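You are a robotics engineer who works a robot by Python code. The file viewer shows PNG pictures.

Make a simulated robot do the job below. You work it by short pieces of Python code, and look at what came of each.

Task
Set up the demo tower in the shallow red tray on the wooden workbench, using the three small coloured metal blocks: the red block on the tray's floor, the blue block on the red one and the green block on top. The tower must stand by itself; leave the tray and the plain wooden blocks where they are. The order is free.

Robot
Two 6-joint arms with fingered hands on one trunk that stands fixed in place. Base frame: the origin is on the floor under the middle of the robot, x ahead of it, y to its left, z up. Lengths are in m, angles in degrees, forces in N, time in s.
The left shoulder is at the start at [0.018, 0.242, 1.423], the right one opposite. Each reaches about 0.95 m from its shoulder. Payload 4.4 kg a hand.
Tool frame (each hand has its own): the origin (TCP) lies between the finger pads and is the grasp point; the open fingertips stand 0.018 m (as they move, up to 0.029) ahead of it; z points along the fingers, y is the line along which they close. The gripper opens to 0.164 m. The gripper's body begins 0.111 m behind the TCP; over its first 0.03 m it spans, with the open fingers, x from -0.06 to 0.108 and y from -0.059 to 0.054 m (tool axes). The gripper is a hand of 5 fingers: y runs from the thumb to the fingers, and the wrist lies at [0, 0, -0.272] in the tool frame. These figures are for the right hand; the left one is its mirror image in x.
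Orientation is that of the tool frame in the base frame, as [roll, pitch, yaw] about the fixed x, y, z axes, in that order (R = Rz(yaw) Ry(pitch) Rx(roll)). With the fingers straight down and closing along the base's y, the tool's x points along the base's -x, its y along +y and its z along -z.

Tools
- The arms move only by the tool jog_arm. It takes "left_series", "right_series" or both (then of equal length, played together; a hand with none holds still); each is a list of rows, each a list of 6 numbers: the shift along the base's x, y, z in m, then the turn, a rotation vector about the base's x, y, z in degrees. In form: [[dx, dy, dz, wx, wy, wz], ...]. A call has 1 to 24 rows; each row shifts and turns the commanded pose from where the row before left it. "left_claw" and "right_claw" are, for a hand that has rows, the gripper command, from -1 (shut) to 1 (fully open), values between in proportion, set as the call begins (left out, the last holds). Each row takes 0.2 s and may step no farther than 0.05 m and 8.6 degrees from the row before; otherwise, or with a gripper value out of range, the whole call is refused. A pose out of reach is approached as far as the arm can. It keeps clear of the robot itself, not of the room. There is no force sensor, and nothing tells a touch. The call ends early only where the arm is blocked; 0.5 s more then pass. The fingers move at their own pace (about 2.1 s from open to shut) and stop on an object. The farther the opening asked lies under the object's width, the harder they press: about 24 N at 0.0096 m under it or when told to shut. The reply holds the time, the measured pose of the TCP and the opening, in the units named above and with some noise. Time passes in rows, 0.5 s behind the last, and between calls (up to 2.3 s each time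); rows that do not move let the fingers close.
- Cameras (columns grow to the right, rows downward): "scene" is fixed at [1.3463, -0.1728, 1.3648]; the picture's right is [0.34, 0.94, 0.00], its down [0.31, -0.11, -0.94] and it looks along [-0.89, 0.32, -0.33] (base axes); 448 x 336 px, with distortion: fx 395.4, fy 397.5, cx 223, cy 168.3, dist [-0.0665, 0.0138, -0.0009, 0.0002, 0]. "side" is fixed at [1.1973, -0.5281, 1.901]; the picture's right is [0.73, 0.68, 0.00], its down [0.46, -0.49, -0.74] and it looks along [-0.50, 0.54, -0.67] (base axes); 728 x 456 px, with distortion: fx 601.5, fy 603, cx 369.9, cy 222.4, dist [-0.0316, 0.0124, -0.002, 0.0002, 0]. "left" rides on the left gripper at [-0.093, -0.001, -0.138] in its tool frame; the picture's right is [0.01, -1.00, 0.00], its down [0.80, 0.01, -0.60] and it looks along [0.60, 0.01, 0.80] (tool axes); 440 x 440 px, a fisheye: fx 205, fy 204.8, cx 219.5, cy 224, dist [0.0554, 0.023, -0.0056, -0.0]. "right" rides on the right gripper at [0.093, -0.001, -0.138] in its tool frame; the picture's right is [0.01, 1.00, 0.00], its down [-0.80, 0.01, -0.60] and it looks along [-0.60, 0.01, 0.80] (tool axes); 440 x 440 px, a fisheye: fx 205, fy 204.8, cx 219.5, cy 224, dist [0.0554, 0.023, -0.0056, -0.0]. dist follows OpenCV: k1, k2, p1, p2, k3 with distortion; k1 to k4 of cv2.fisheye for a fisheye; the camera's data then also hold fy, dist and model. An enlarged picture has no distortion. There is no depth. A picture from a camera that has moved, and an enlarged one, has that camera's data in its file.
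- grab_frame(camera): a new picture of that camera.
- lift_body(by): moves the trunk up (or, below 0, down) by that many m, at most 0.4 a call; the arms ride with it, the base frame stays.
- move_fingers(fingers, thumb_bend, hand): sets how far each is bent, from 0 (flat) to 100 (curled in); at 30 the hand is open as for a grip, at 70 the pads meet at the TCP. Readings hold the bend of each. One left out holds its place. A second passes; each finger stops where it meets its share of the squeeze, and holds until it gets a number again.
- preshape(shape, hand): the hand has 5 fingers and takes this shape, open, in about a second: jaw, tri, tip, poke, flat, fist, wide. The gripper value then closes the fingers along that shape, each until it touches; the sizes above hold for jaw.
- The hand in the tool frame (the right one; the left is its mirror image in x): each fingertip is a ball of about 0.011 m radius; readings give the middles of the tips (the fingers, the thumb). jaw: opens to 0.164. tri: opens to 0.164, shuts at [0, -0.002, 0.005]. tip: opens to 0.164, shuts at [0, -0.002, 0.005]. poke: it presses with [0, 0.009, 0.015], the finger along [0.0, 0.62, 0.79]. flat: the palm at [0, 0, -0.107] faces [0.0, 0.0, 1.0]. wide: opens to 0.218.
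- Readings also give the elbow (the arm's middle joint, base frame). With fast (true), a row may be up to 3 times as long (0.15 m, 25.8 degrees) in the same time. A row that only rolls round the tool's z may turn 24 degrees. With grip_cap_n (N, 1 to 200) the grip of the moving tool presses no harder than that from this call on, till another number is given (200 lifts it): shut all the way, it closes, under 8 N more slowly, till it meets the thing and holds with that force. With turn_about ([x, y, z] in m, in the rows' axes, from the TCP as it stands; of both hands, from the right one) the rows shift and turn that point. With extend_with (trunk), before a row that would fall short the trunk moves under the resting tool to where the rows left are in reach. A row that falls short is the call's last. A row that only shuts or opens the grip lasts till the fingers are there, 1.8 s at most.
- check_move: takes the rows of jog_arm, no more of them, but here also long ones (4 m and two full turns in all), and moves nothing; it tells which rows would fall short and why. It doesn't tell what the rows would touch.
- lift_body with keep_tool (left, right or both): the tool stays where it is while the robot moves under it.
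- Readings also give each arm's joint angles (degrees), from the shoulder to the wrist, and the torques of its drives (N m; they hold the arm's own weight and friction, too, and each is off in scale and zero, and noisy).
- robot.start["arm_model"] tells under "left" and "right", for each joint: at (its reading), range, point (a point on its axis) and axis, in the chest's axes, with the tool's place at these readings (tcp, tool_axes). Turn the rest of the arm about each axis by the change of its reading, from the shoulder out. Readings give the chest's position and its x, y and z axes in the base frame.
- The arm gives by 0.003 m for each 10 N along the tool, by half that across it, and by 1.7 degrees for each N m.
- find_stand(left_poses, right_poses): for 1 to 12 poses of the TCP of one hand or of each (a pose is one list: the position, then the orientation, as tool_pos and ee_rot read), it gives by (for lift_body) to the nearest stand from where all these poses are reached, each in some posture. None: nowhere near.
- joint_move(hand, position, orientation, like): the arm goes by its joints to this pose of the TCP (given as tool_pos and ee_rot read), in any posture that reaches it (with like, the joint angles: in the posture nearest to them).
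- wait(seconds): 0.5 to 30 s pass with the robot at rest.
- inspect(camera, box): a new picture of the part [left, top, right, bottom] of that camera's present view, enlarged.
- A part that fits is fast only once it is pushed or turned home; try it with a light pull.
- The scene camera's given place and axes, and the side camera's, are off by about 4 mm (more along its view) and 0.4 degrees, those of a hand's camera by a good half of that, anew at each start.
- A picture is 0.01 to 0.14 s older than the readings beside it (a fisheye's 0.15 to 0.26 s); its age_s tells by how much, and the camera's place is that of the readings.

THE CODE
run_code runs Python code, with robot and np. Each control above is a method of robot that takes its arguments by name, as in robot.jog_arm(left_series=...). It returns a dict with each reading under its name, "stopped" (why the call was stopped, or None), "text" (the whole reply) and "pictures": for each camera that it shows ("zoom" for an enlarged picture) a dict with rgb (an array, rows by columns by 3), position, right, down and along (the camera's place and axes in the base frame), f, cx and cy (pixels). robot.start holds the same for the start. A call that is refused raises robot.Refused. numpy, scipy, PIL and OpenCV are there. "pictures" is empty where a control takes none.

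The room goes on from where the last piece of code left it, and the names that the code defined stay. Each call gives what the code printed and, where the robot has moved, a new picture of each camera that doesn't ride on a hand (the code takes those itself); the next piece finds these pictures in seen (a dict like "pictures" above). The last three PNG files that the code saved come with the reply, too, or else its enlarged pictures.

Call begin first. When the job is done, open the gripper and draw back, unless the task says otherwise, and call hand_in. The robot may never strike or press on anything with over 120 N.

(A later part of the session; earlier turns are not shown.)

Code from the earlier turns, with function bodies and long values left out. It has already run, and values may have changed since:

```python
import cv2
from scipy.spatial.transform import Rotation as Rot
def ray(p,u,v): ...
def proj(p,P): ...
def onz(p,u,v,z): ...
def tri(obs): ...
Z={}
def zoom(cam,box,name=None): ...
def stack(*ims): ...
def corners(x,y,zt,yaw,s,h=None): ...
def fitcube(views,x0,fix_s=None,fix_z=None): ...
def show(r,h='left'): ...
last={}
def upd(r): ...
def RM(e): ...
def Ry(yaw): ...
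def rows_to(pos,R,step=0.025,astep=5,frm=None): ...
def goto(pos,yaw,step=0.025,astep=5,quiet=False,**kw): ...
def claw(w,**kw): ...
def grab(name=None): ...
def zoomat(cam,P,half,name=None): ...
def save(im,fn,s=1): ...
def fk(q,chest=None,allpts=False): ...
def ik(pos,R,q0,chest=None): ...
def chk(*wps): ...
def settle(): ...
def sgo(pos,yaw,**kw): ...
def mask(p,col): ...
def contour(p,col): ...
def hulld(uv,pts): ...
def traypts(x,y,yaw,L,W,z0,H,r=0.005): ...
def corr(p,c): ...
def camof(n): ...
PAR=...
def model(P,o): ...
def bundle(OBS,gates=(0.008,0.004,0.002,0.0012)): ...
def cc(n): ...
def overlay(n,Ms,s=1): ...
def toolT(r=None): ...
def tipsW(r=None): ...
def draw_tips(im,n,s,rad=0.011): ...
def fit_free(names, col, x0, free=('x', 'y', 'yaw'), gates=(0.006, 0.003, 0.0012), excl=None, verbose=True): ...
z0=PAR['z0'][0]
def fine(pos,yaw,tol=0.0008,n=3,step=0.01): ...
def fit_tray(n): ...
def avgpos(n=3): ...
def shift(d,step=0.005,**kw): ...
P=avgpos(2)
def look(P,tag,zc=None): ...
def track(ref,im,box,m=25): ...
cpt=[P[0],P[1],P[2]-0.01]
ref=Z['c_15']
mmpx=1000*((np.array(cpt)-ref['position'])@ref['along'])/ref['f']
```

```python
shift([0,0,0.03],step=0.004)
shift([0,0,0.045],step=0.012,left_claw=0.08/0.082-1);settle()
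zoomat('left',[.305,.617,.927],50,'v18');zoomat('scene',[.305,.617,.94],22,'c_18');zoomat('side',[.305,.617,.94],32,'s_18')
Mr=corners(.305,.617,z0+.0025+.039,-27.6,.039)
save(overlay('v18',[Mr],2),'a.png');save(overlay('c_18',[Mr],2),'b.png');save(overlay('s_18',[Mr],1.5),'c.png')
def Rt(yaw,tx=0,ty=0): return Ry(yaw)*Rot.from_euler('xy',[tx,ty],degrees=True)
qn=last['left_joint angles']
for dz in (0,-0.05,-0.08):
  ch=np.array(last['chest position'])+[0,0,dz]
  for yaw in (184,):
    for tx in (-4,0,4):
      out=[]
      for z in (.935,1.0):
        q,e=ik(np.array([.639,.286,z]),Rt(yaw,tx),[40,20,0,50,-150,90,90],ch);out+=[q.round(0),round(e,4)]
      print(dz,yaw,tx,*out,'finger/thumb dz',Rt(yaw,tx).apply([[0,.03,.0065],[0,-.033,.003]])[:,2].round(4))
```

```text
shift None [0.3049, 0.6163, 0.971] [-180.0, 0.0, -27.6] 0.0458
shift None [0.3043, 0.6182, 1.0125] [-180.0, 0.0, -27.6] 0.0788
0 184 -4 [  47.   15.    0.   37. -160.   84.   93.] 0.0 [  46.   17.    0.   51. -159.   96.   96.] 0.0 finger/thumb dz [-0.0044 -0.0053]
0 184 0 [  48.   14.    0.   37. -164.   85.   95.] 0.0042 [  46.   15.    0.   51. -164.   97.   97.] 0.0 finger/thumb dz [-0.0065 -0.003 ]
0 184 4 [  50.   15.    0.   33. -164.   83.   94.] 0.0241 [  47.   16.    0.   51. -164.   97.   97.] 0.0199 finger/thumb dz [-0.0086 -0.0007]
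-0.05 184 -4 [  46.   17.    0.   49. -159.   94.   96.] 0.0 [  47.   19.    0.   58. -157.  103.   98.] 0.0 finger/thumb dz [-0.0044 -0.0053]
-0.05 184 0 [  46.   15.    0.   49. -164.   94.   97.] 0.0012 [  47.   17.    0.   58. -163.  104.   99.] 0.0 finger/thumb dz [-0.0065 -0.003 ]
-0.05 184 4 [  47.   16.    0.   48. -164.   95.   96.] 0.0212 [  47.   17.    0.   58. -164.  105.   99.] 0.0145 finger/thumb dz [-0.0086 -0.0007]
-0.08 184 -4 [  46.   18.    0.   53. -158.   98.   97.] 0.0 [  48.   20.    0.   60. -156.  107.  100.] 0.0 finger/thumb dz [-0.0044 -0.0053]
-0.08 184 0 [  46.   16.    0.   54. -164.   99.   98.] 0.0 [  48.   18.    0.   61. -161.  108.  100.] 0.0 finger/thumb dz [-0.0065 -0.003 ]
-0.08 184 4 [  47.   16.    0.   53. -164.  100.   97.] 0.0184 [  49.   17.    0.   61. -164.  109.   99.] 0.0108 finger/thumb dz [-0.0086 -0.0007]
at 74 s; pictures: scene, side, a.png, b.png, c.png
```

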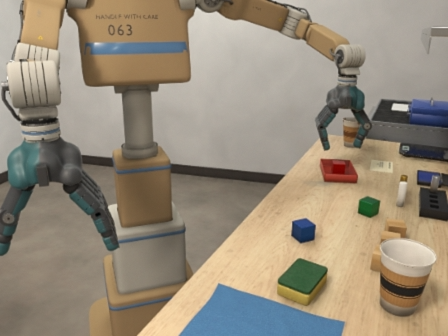

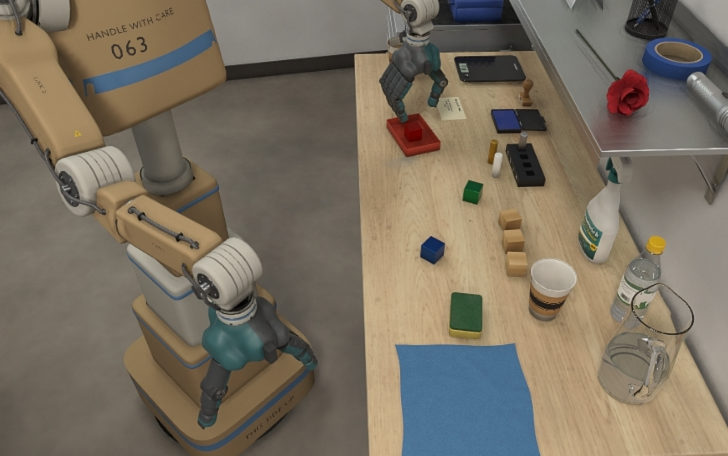

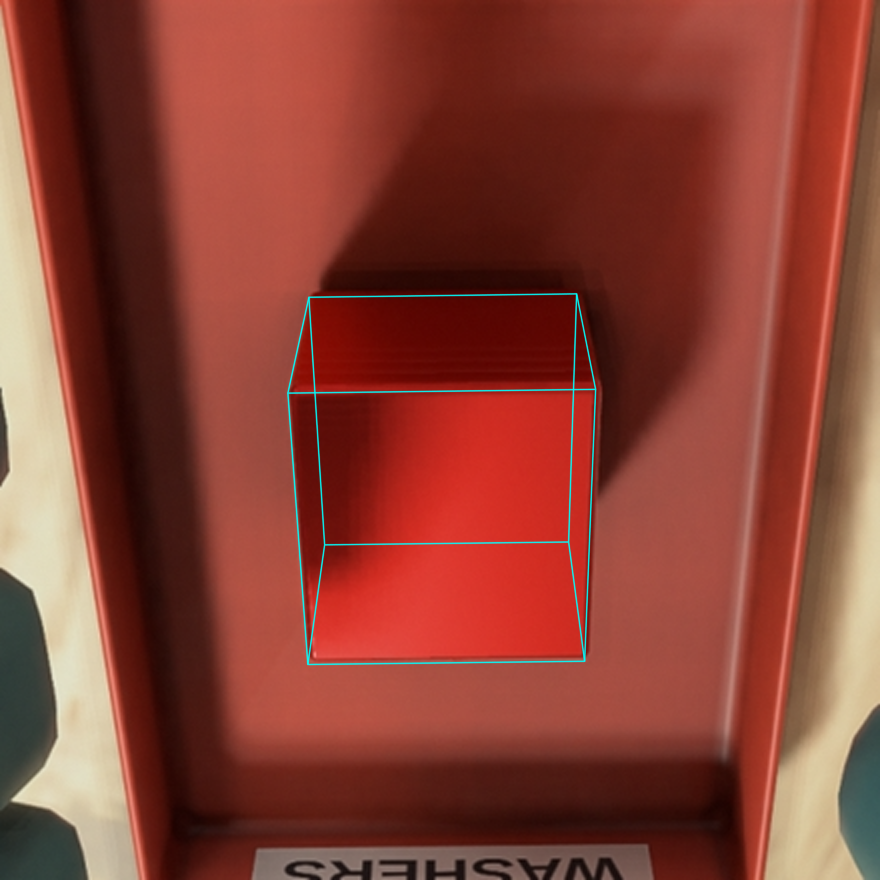

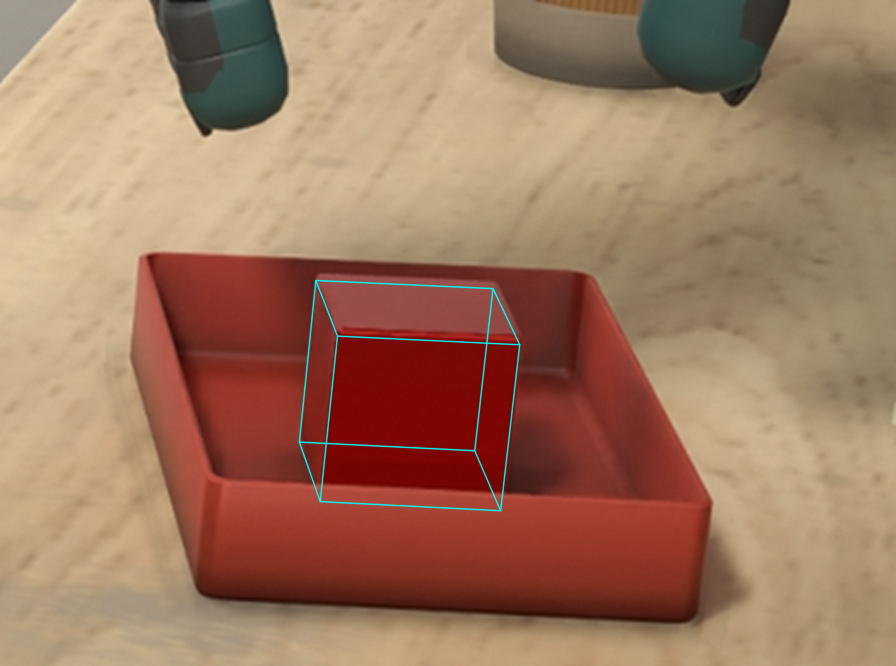

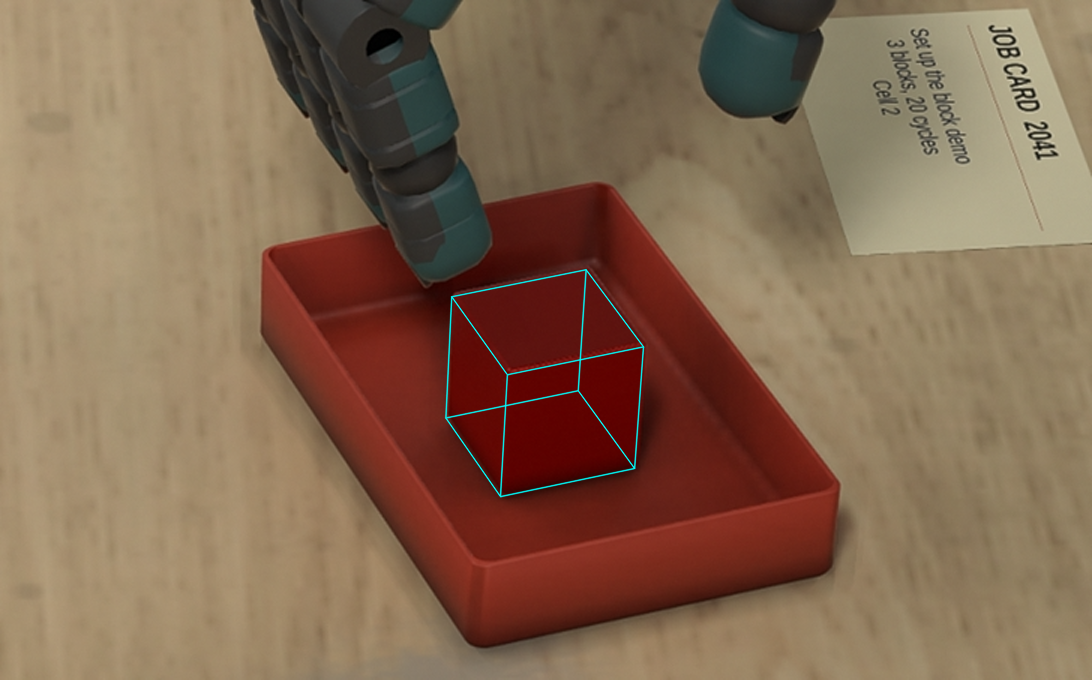

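```python
REDP=np.array([0.305,0.6173,0.9467-.0195]);TX=-4
b=PAR['blue'];Rb=Rt(180+b[2],TX)
assert chk(([0.43,0.46,1.02],Rb),([b[0],b[1],1.0],Rb),([b[0],b[1],0.93],Rb))
goto([0.43,0.46,1.02],Rb);goto([b[0],b[1],0.995],Rb);settle()
BL=np.array([b[0],b[1],z0+.0195])
zoomat('left',BL,60,'v19');zoomat('scene',BL+[0,0,.03],40,'c_19')
xb,Mb=fit_free(['v19'],'blue',[*BL,b[2],0,0])
fit_free(['v19'],'blue',[*BL,b[2],0,0],free=('x','y','z','yaw'))
save(draw_tips(overlay('v19',[Mb],2),'v19',2),'a.png');save(draw_tips(overlay('c_19',[model(PAR,'blue')],2),'c_19',2),'b.png')
```

```text
every row is in reach
t 75.9 pos [0.4314, 0.4575, 1.0219] rot [176.3, 0.0, 4.0] open 0.0791 elbow [0.0998, 0.4992, 1.2428] q [8.6, 47.3, 0.0, 98.1, -127.7, 102.4, 103.5] chest [0.0102, 0.0025, 1.4722]
t 78.6 pos [0.6401, 0.2858, 0.9988] rot [176.2, 0.2, 4.0] open 0.0791 elbow [0.2994, 0.3097, 1.2539] q [43.5, 17.2, 0.0, 56.0, -158.9, 98.2, 97.2] chest [0.0131, 0.0004, 1.4725]
['v19'] blue [0.6427 0.285  0.9237 3.9921 0.     0.    ] {'v19': (153, 0.24)}
['v19'] blue [0.6436 0.285  0.9215 3.9411 0.     0.    ] {'v19': (153, 0.23)}
at 79 s; pictures: scene, side, a.png, b.png
```

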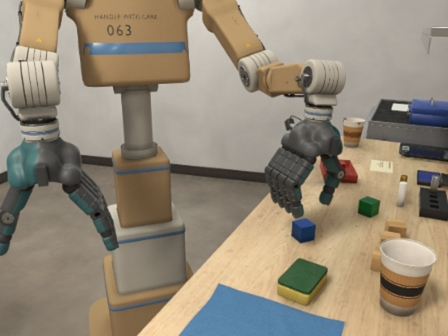

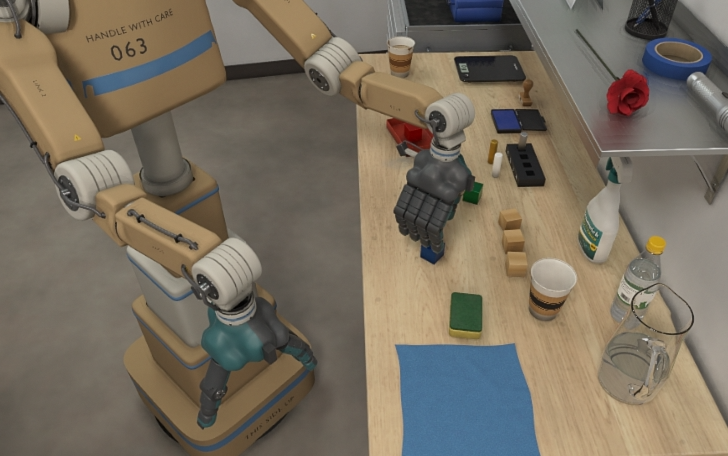

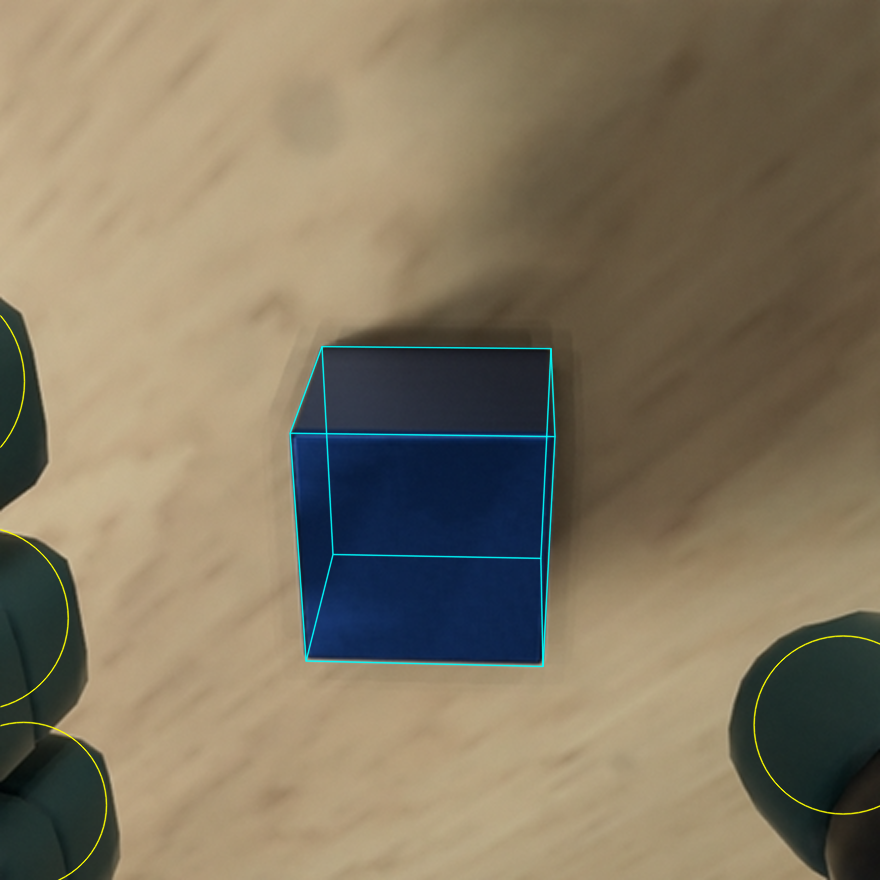

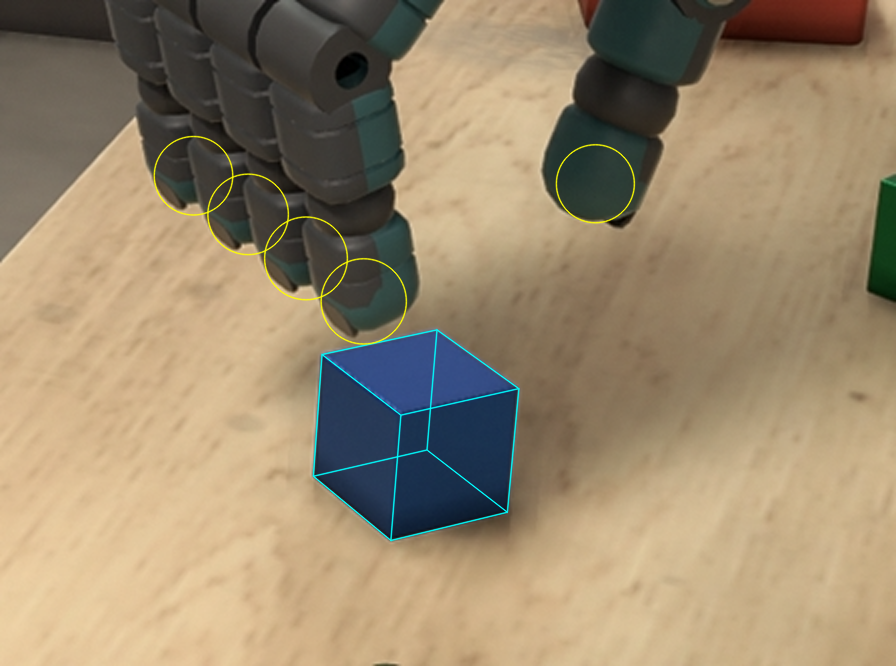

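```python
goto([0.642,0.2852,0.96],Rb,step=0.012);settle()
zoomat('left',BL,70,'v20');xb,Mb=fit_free(['v20'],'blue',xb)
fine(np.array([xb[0],xb[1],0.934]),Rt(180+xb[3],TX),tol=0.0012,n=2,step=0.008)
zoomat('left',BL,75,'v21');xb,Mb=fit_free(['v21'],'blue',xb,free=('x','y','z','yaw'))
P,R=toolT();bt=R.inv().apply(xb[:3]-P);print('block in tool',bt.round(4))
assert abs(bt[0])<0.004 and abs(bt[1])<0.004
claw(0.05);claw(0.027);settle();show(last)
Pg=toolT()[0]
shift([0,0,0.02],step=0.005);settle()
P,R=toolT();zoomat('left',P-[0,0,.012],75,'v22');zoomat('scene',P-[0,0,.012],32,'c_22')
xb,Mb=fit_free(['v22'],'blue',xb+[0,0,P[2]-Pg[2],0,0,0],free=('x','y','z','yaw','rx','ry'))
print('block in tool',R.inv().apply(xb[:3]-P).round(4))
save(draw_tips(overlay('v22',[Mb],2),'v22',2),'a.png');save(overlay('c_22',[Mb],2),'b.png')
```

```text
t 80.5 pos [0.6391, 0.2856, 0.957] rot [176.1, 0.0, 3.8] open 0.0791 elbow [0.2995, 0.3038, 1.2514] q [43.7, 16.0, 0.0, 48.7, -159.9, 91.2, 95.5] chest [0.0112, 0.0001, 1.471]
['v20'] blue [0.6392 0.2861 0.9237 4.1484 0.     0.    ] {'v20': (155, 0.23)}
fine 2 err mm [ 0.5 -0.4  1. ] pos [0.6397, 0.2857, 0.935] rot [176.1, -0.1, 4.4] open 0.0791 tau [24.94, 9.29, 0.78, 11.11, 0.36, -0.12, -0.18]
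['v21'] blue [0.6423 0.2851 0.9226 3.9052 0.     0.    ] {'v21': (162, 0.15)}
block in tool [ 0.0025 -0.      0.0124]
open 0.0486 [[-0.0433, 0.0356, 0.0068], [-0.0139, 0.0365, 0.0071], [0.0143, 0.0366, 0.0066], [0.0427, 0.0356, 0.0074], [-0.0008, -0.0377, 0.0026]] None
open 0.0363 [[-0.043, 0.0291, 0.006], [-0.0131, 0.0287, 0.006], [0.0143, 0.0284, 0.0058], [0.0429, 0.0292, 0.0061], [-0.0007, -0.0317, 0.002]] None
t 88.0 stop None pos [0.6396, 0.2857, 0.9348] rot [176.0, 0.0, 4.4] open 0.0363 bend [62.0, 61.0]
   tips [[-0.043, 0.0291, 0.006], [-0.0131, 0.0287, 0.006], [0.0143, 0.0284, 0.0058], [0.0429, 0.0292, 0.0061], [-0.0007, -0.0317, 0.002]]
   q [44.0, 15.5, 0.0, 44.1, -160.0, 87.0, 94.8] tau [24.84, 9.19, 0.47, 10.88, 0.24, -0.18, -0.16]
shift None [0.6393, 0.2853, 0.9548] [176.1, 0.0, 4.4] 0.0364
['v22'] blue [ 0.6394  0.2868  0.9455  4.0648  0.9861 -4.1241] {'v22': (163, 0.4)}
block in tool [ 0.     -0.0016  0.0093]
at 90 s; pictures: scene, side, a.png, b.png
```

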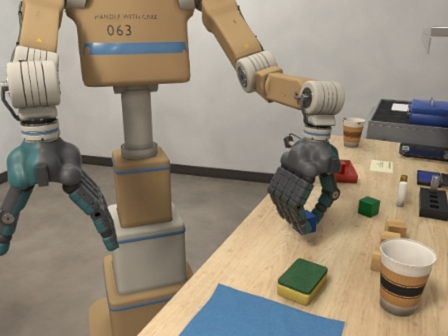

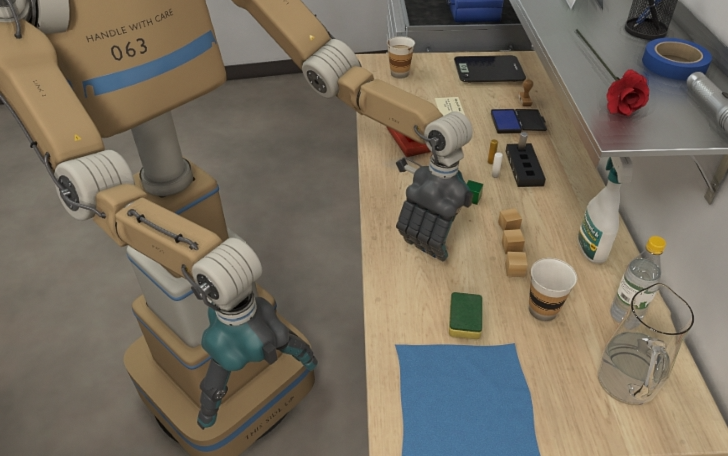

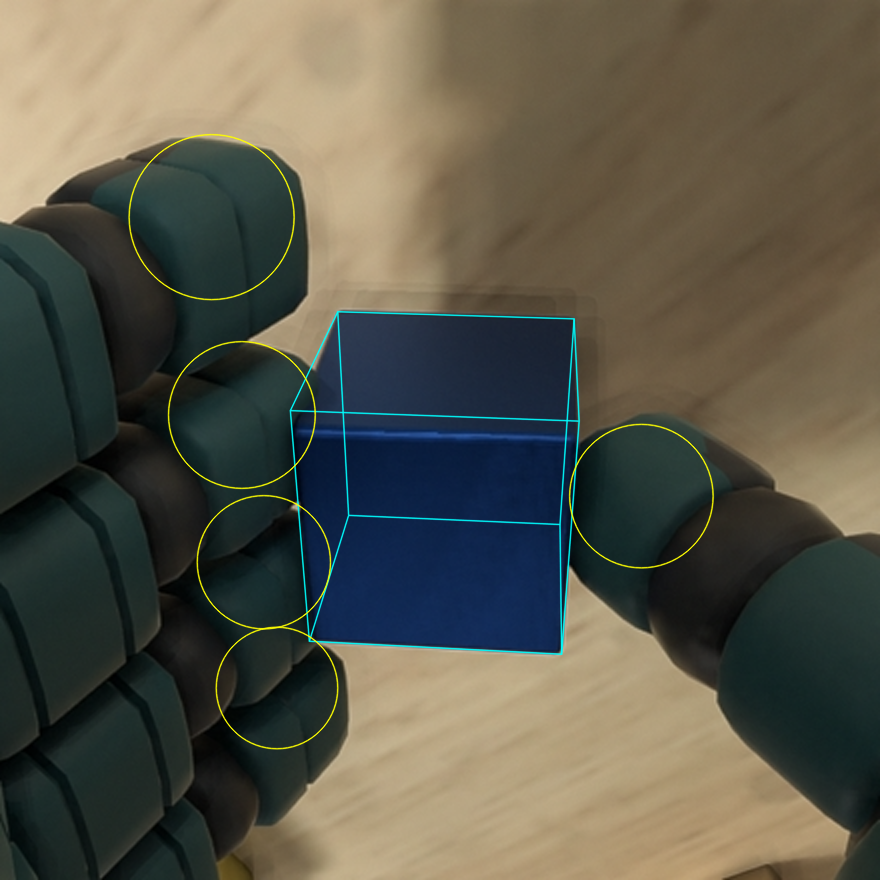

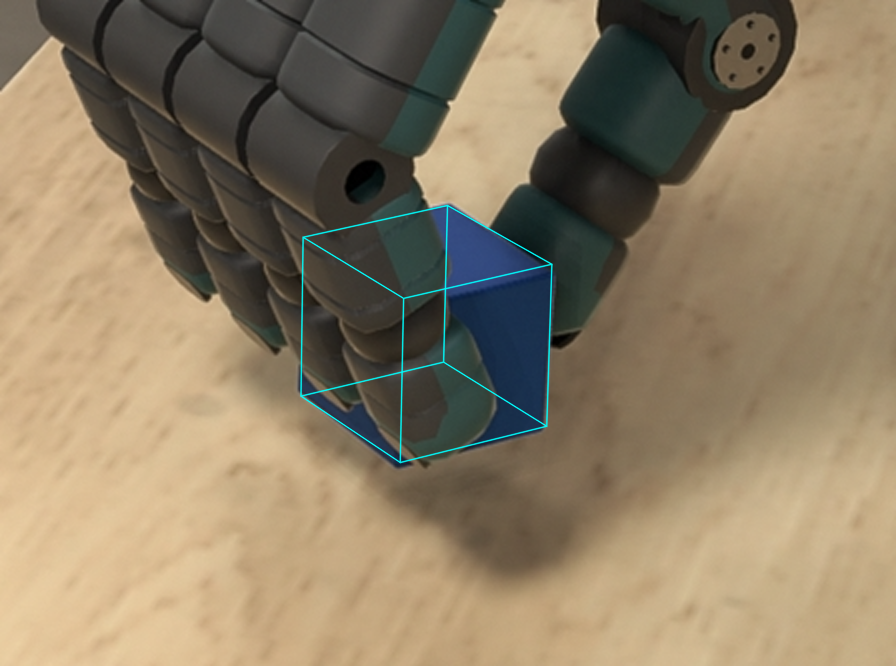

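```python
Rp=Rt(152.4,TX)
assert chk(([0.639,0.286,1.02],Rb),([0.43,0.47,1.025],Rb),([0.305,0.617,1.02],Rp),([0.305,0.617,0.975],Rp))
goto([0.639,0.286,1.02],Rb,step=0.015);goto([0.43,0.47,1.025],Rb,step=0.018);goto([0.305,0.617,1.02],Rp,step=0.016,astep=4)
fine(np.array([0.3055,0.6165,0.993]),Rp,tol=0.0012,n=2,step=0.008)
def look3(tag,c):
    zoomat('left',c,80,'v'+tag);zoomat('scene',c,24,'c_'+tag);zoomat('side',c,36,'s_'+tag)
look3('23',[.305,.617,.96]);P,R=toolT()
x0=[*(P+R.apply([.002,-.001,.012])),-27.6,0,0]
xb,Mb=fit_free(['c_23','s_23'],'blue',x0,free=('x','y','z','yaw','rx','ry'))
xh,Mh=fit_free(['v23'],'blue',x0,free=('x','y','z','yaw'))
Mr=corners(REDP[0],REDP[1],0.9467,-27.6,.039)
save(overlay('v23',[Mh,Mr],2),'a.png');save(overlay('c_23',[Mb,Mr],2.5),'b.png');save(overlay('s_23',[Mb,Mr],1.5),'c.png')
```

```text
every row is in reach
t 91.3 pos [0.6379, 0.2848, 1.0183] rot [176.1, -0.2, 3.9] open 0.0364 elbow [0.2988, 0.3141, 1.2534] q [43.4, 17.8, 0.0, 59.5, -157.9, 101.2, 98.3] chest [0.0115, 0.0003, 1.471]
t 95.1 pos [0.4317, 0.4712, 1.0251] rot [175.9, 0.0, 3.9] open 0.0359 elbow [0.0986, 0.505, 1.2465] q [8.7, 49.0, 0.0, 96.5, -126.0, 101.5, 102.3] chest [0.0104, 0.0027, 1.4717]
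t 98.6 pos [0.3053, 0.6172, 1.0202] rot [176.0, -0.1, -27.4] open 0.0359 elbow [-0.0056, 0.5863, 1.3849] q [-15.5, 75.5, 0.0, 91.6, -100.8, 77.3, 58.8] chest [0.008, 0.0043, 1.4726]
fine 2 err mm [ 0.1 -0.5  1.1] pos [0.3056, 0.616, 0.9941] rot [175.6, 0.1, -27.7] open 0.0359 tau [7.5, 21.68, 0.62, 4.38, 0.27, 0.15, -0.2]
['c_23', 's_23'] blue [  0.307    0.6161   0.983  -26.9509  -0.4659   0.0732] {'c_23': (189, 0.3), 's_23': (165, 0.19)}
['v23'] blue [  0.3045   0.6186   0.9854 -27.9916   0.       0.    ] {'v23': (179, 0.44)}
at 101 s; pictures: scene, side, a.png, b.png, c.png
```

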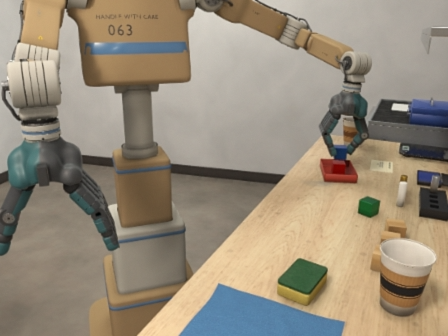

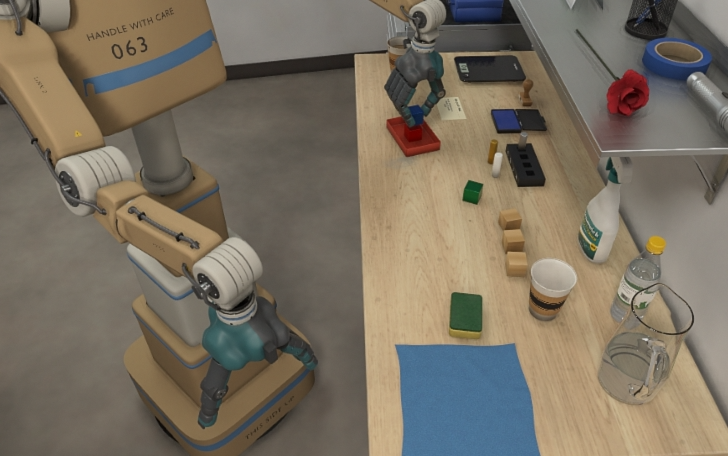

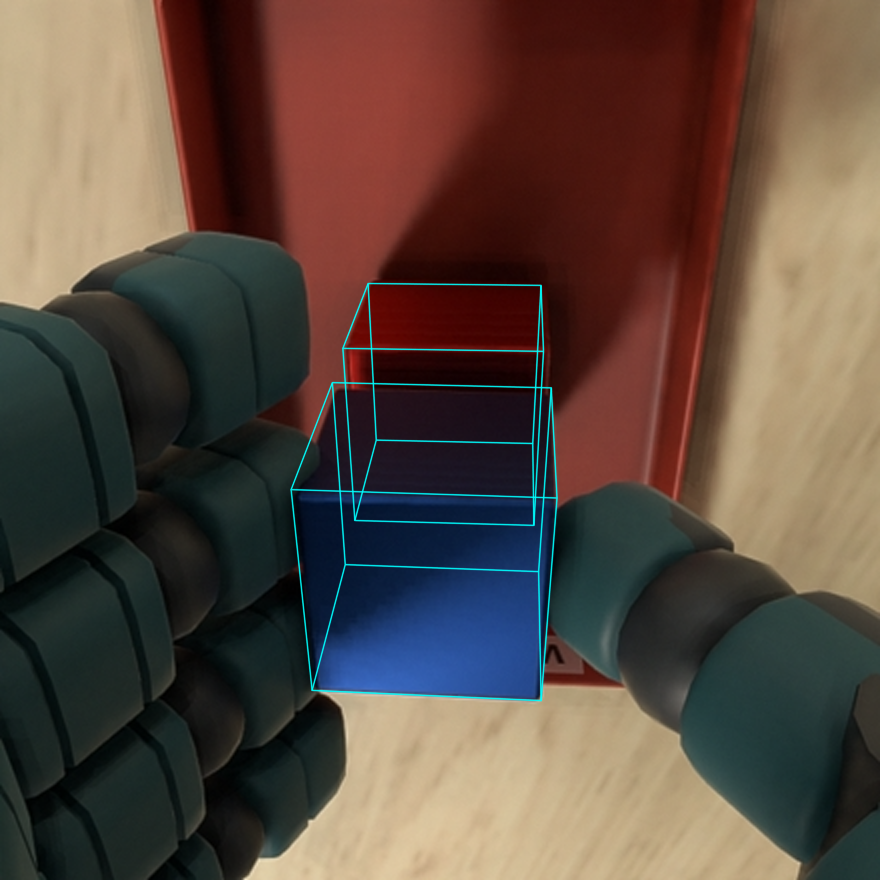

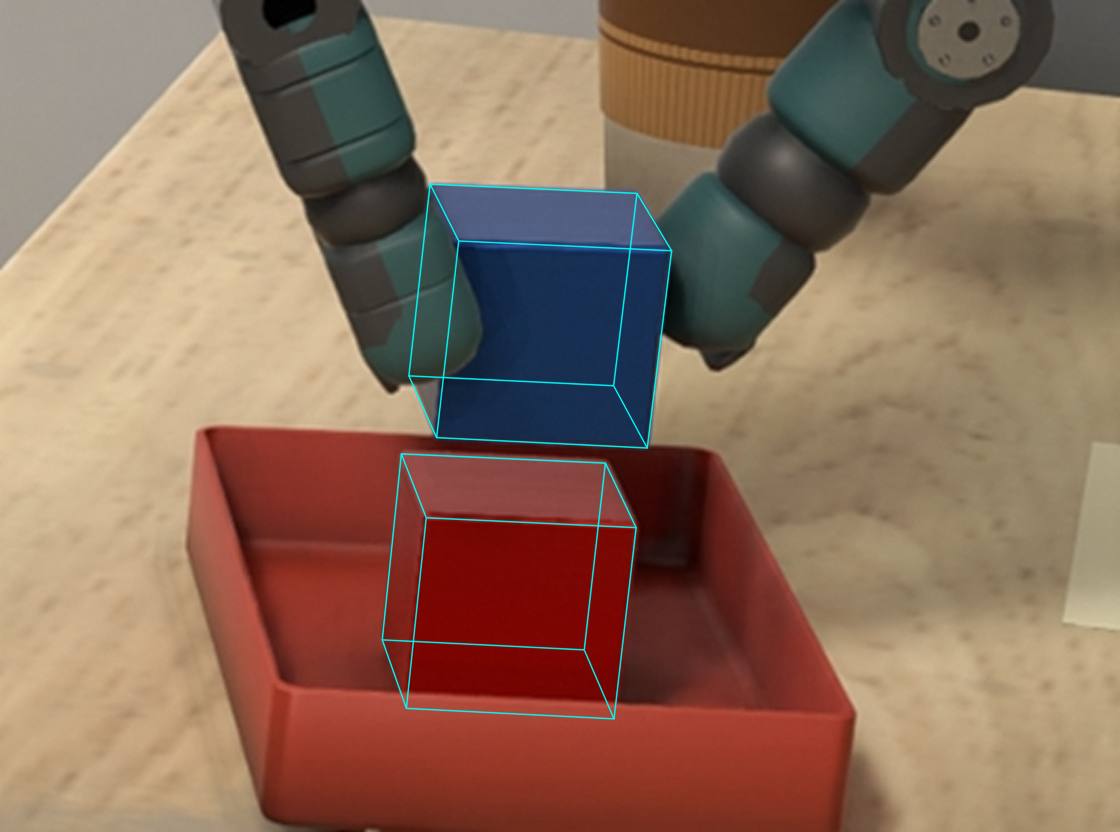

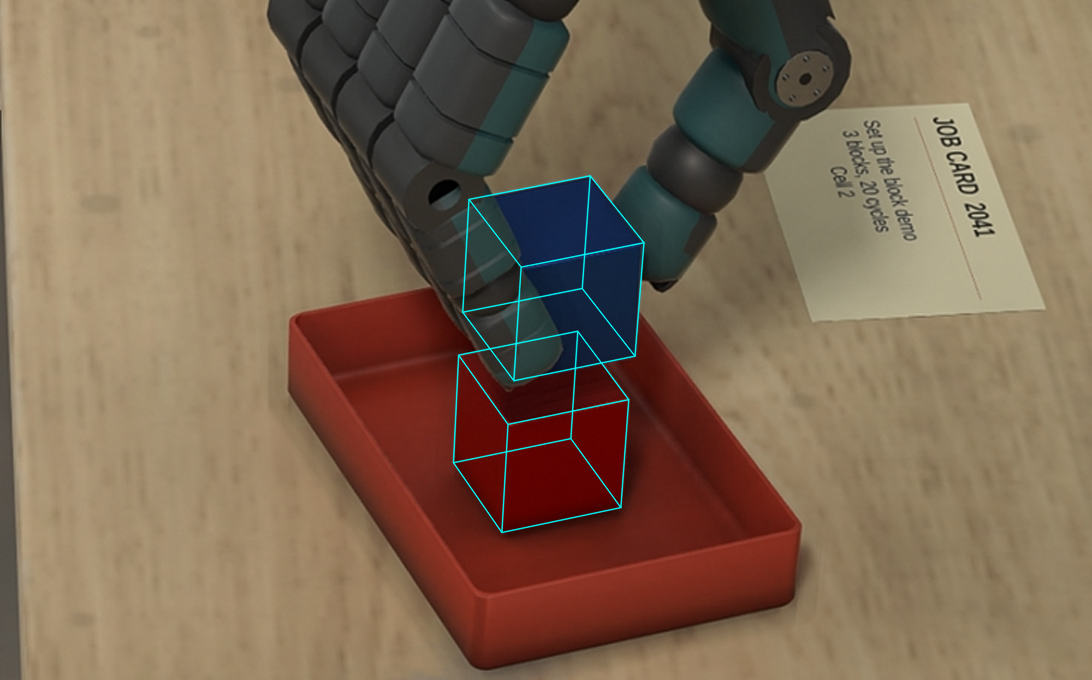

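```python
shift([-0.001,0.0006,-0.012],step=0.004);settle()
look3('24',[.305,.617,.955])
xb,Mb=fit_free(['c_24','s_24'],'blue',xb+[-.001,.0006,-.012,0,0,0],free=('x','y','z','yaw'))
print('gap mm',(xb[2]-.0195-.9467)*1000,last['left_joint torques'])
gap=xb[2]-.0195-.9467
if gap>0.002: shift([0,0,-(gap-0.001)],step=0.002);settle()
for i in range(2):
    zoomat('scene',[.305,.617,.955],24,'c_25');zoomat('side',[.305,.617,.955],36,'s_25')
    xb,Mb=fit_free(['c_25','s_25'],'blue',[xb[0],xb[1],.967,xb[3],0,0],free=('x','y','z','yaw'))
    print('gap mm',(xb[2]-.0195-.9467)*1000,last['left_tool_pos'],last['left_joint torques'])
    if i==0: shift([0,0,-0.0015]);settle()
zoomat('left',[.305,.617,.955],80,'v25')
save(Z['v25'],'a.png',2);save(Z['c_25'],'b.png',2.5);save(Z['s_25'],'c.png',1.5)
```

```text
shift None [0.3038, 0.6179, 0.9821] [175.9, 0.0, -27.5] 0.0359
['c_24', 's_24'] blue [  0.3053   0.6176   0.9719 -26.0853  -0.4659   0.0732] {'c_24': (189, 0.29), 's_24': (162, 0.21)}
gap mm 5.661977206943614 [7.57, 21.0, 0.87, 4.86, 0.37, 0.08, -0.21]
shift None [0.3051, 0.6181, 0.9775] [175.9, 0.0, -27.5] 0.0359
['c_25', 's_25'] blue [  0.3056   0.6175   0.9676 -26.534    0.       0.    ] {'c_25': (187, 0.27), 's_25': (162, 0.22)}
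gap mm 1.4452086192436875 [0.3051, 0.6181, 0.9774] [6.94, 20.21, 0.92, 4.13, 0.34, -0.05, -0.2]
shift None [0.3049, 0.6183, 0.9773] [175.9, 0.0, -27.3] 0.0359
['c_25', 's_25'] blue [  0.3055   0.6177   0.9676 -26.6337   0.       0.    ] {'c_25': (186, 0.29), 's_25': (160, 0.22)}
gap mm 1.3675604465689384 [0.3049, 0.6184, 0.9772] [6.03, 19.87, 0.9, 4.06, -0.01, 0.06, -0.15]
at 105 s; pictures: scene, side, a.png, b.png, c.png
```

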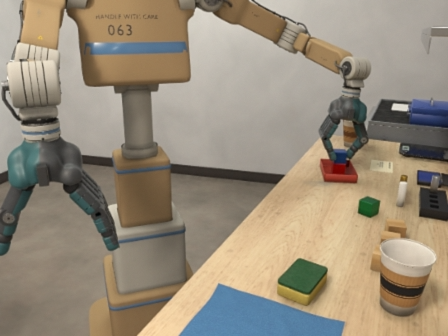

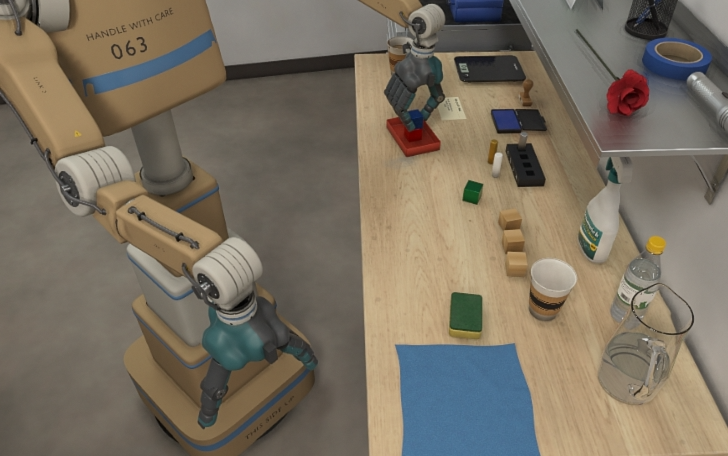

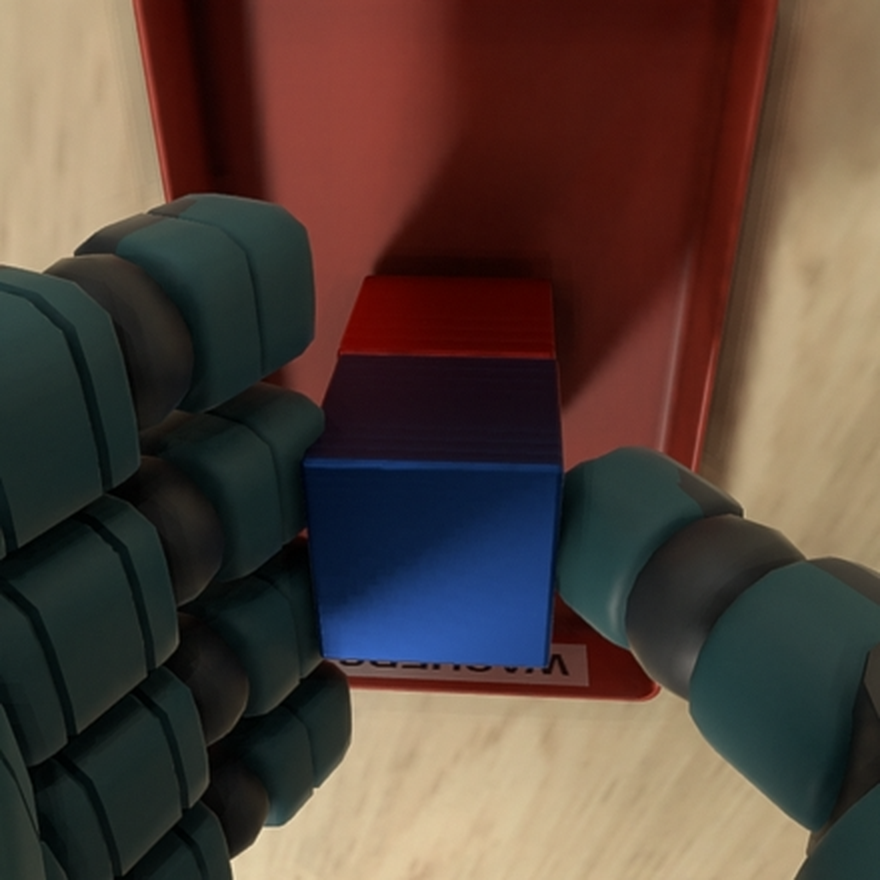

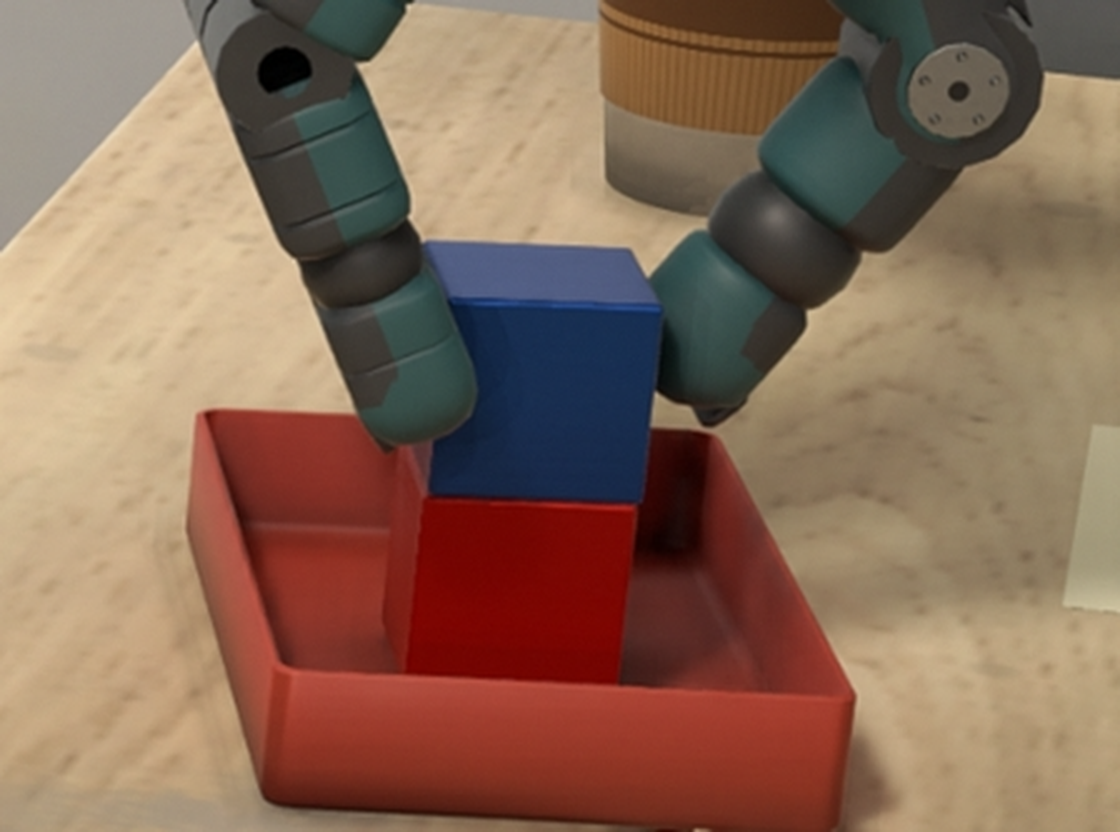

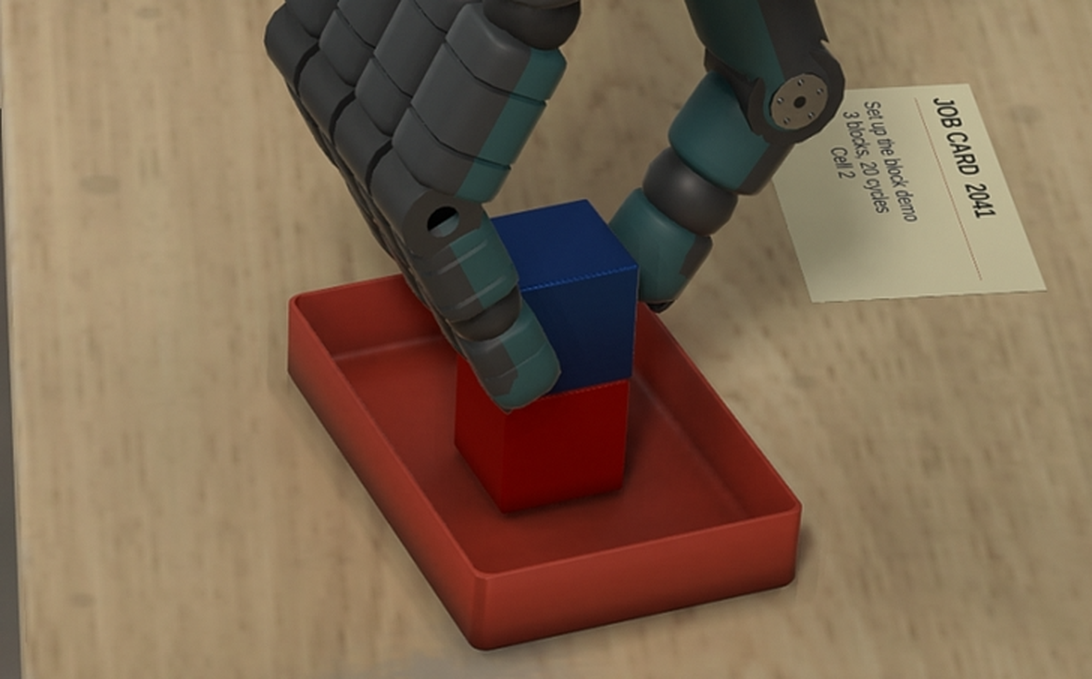

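```python
claw(0.05);claw(0.075)
shift([0,0,0.06],step=0.008);settle()
zoomat('scene',[.305,.617,.955],24,'c_26');zoomat('side',[.305,.617,.955],36,'s_26')
xb,Mb=fit_free(['c_26','s_26'],'blue',xb,free=('x','y','z','yaw'))
print('corner',tri([(cc('s_shelf2'),287,233),(cc('c_shelf'),386,91)]))
print('lip bottom',tri([(cc('s_shelf2'),260,335),(cc('c_shelf'),372,181)]))
print('far',onz(cc('s_shelf'),243,0,1.37))
P,R=toolT();W=P+R.apply([0,0,-.272]);print(W)
zoomat('scene',W,30,'c_w');im=Z['c_w']['rgb'].copy()
for dz in (0,.04,.05,.06,.07):
    u,v=proj(cc('c_w'),W+[0,0,dz])[0];cv2.line(im,(int(u)-60,int(v)),(int(u)+60,int(v)),(255,0,0),1)
save(im,'a.png',2);save(stack(Z['c_26']['rgb'],Z['s_26']['rgb']),'b.png')
```

```text
open 0.0493 [[-0.0436, 0.0357, 0.0063], [-0.0136, 0.0359, 0.007], [0.0133, 0.0362, 0.007], [0.0428, 0.0356, 0.0067], [0.001, -0.0386, 0.0033]] None
open 0.0733 [[-0.0437, 0.048, 0.0066], [-0.0147, 0.0481, 0.0068], [0.0134, 0.0484, 0.0064], [0.0428, 0.0475, 0.007], [-0.0001, -0.051, 0.0028]] None
shift None [0.3053, 0.6188, 1.0357] [175.9, 0.1, -27.4] 0.0738
['c_26', 's_26'] blue [  0.3055   0.6186   0.9674 -30.4111   0.       0.    ] {'c_26': (180, 0.42), 's_26': (170, 0.41)}
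corner (array([0.94910047, 0.25120467, 1.37355051]), [0.0005, 0.0005])
lip bottom (array([0.95069964, 0.25062765, 1.34063316]), [0.0003, 0.0003])
far [0.54284286 0.64939609 1.37      ]
[0.31477004 0.63574771 1.30690348]
at 110 s; pictures: scene, side, a.png, b.png
```

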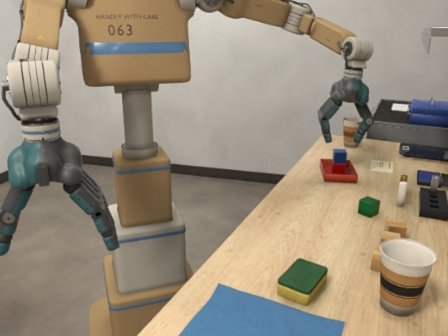

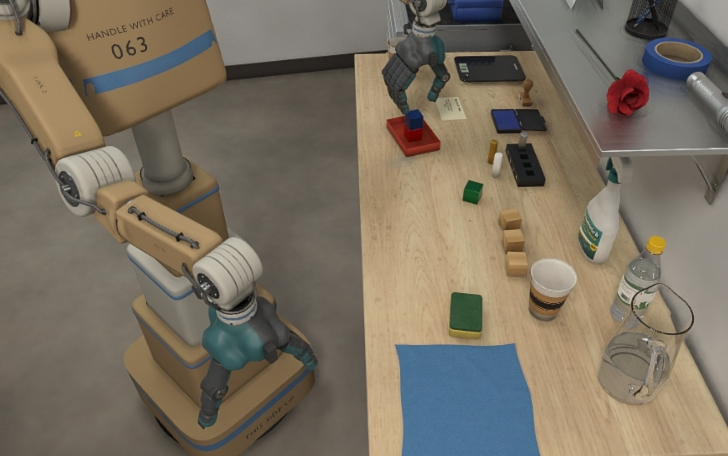

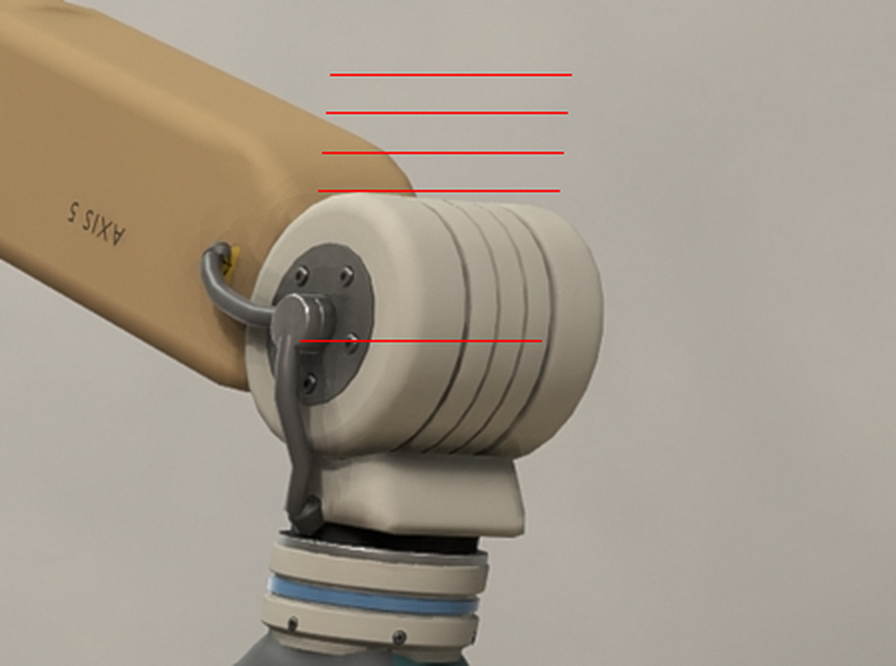

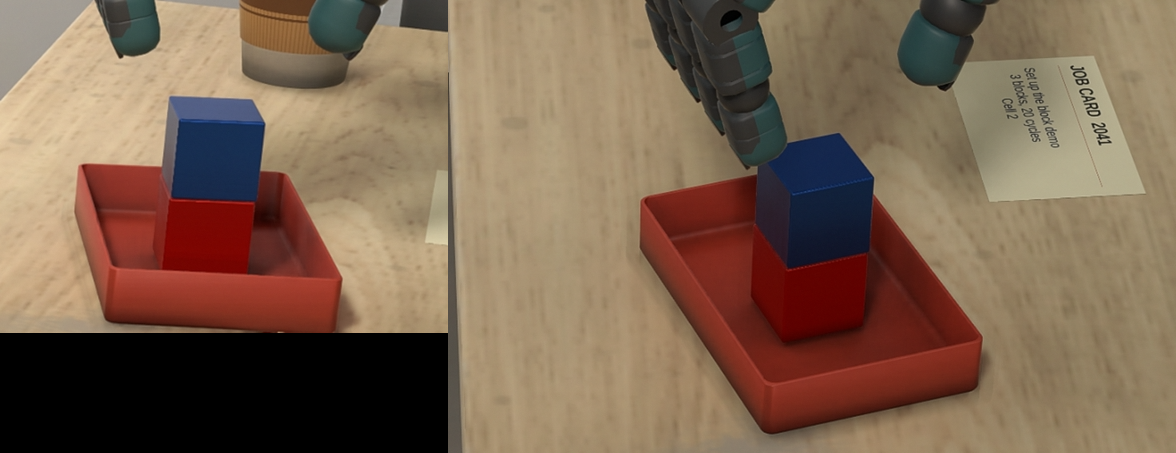

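```python
g=PAR['green'];Rg=Rt(180+g[2],TX);GR=np.array([g[0],g[1],z0+.0195])
assert chk(([0.44,0.49,1.035],Rg),([0.45,0.49,0.985],Rg),([g[0],g[1],0.982],Rg),([g[0],g[1],0.93],Rg))
goto([0.44,0.49,1.035],Rg,step=0.02);goto([0.45,0.49,0.985],Rg,step=0.02)
assert abs(last['left_tool_pos'][2]-0.985)<0.006
goto([g[0],g[1],0.982],Rg,step=0.015);settle()
zoomat('left',GR,65,'v27');grab('v27f');zoomat('side',GR+[0,0,.04],70,'s_27');zoomat('scene',GR+[0,0,.04],40,'c_27')
xg,Mg=fit_free(['v27'],'green',[*GR,g[2],0,0])
save(Z['v27f'],'a.png',2);save(stack(Z['c_27']['rgb'],Z['s_27']['rgb']),'b.png');save(overlay('v27',[Mg],1.5),'c.png')
```

```text
every row is in reach
t 113.3 pos [0.4384, 0.4888, 1.0335] rot [176.0, 0.2, 18.7] open 0.0739 elbow [0.1, 0.5154, 1.2621] q [9.3, 51.5, 0.0, 94.7, -124.0, 100.0, 115.9] chest [0.01, 0.0033, 1.471]
t 114.2 pos [0.4507, 0.489, 0.9866] rot [175.9, -0.1, 18.6] open 0.0739 elbow [0.1096, 0.493, 1.2351] q [10.3, 45.6, 0.0, 88.0, -130.7, 96.5, 110.7] chest [0.0102, 0.0032, 1.471]
t 116.8 pos [0.5861, 0.5196, 0.9813] rot [175.9, -0.1, 18.6] open 0.0739 elbow [0.2602, 0.4358, 1.2837] q [37.7, 38.2, 0.0, 46.1, -142.8, 89.5, 93.5] chest [0.0117, 0.0039, 1.4704]
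['v27'] green [ 0.5879  0.5159  0.9237 19.0037  0.      0.    ] {'v27': (151, 0.19)}
at 117 s; pictures: scene, side, a.png, b.png, c.png
```

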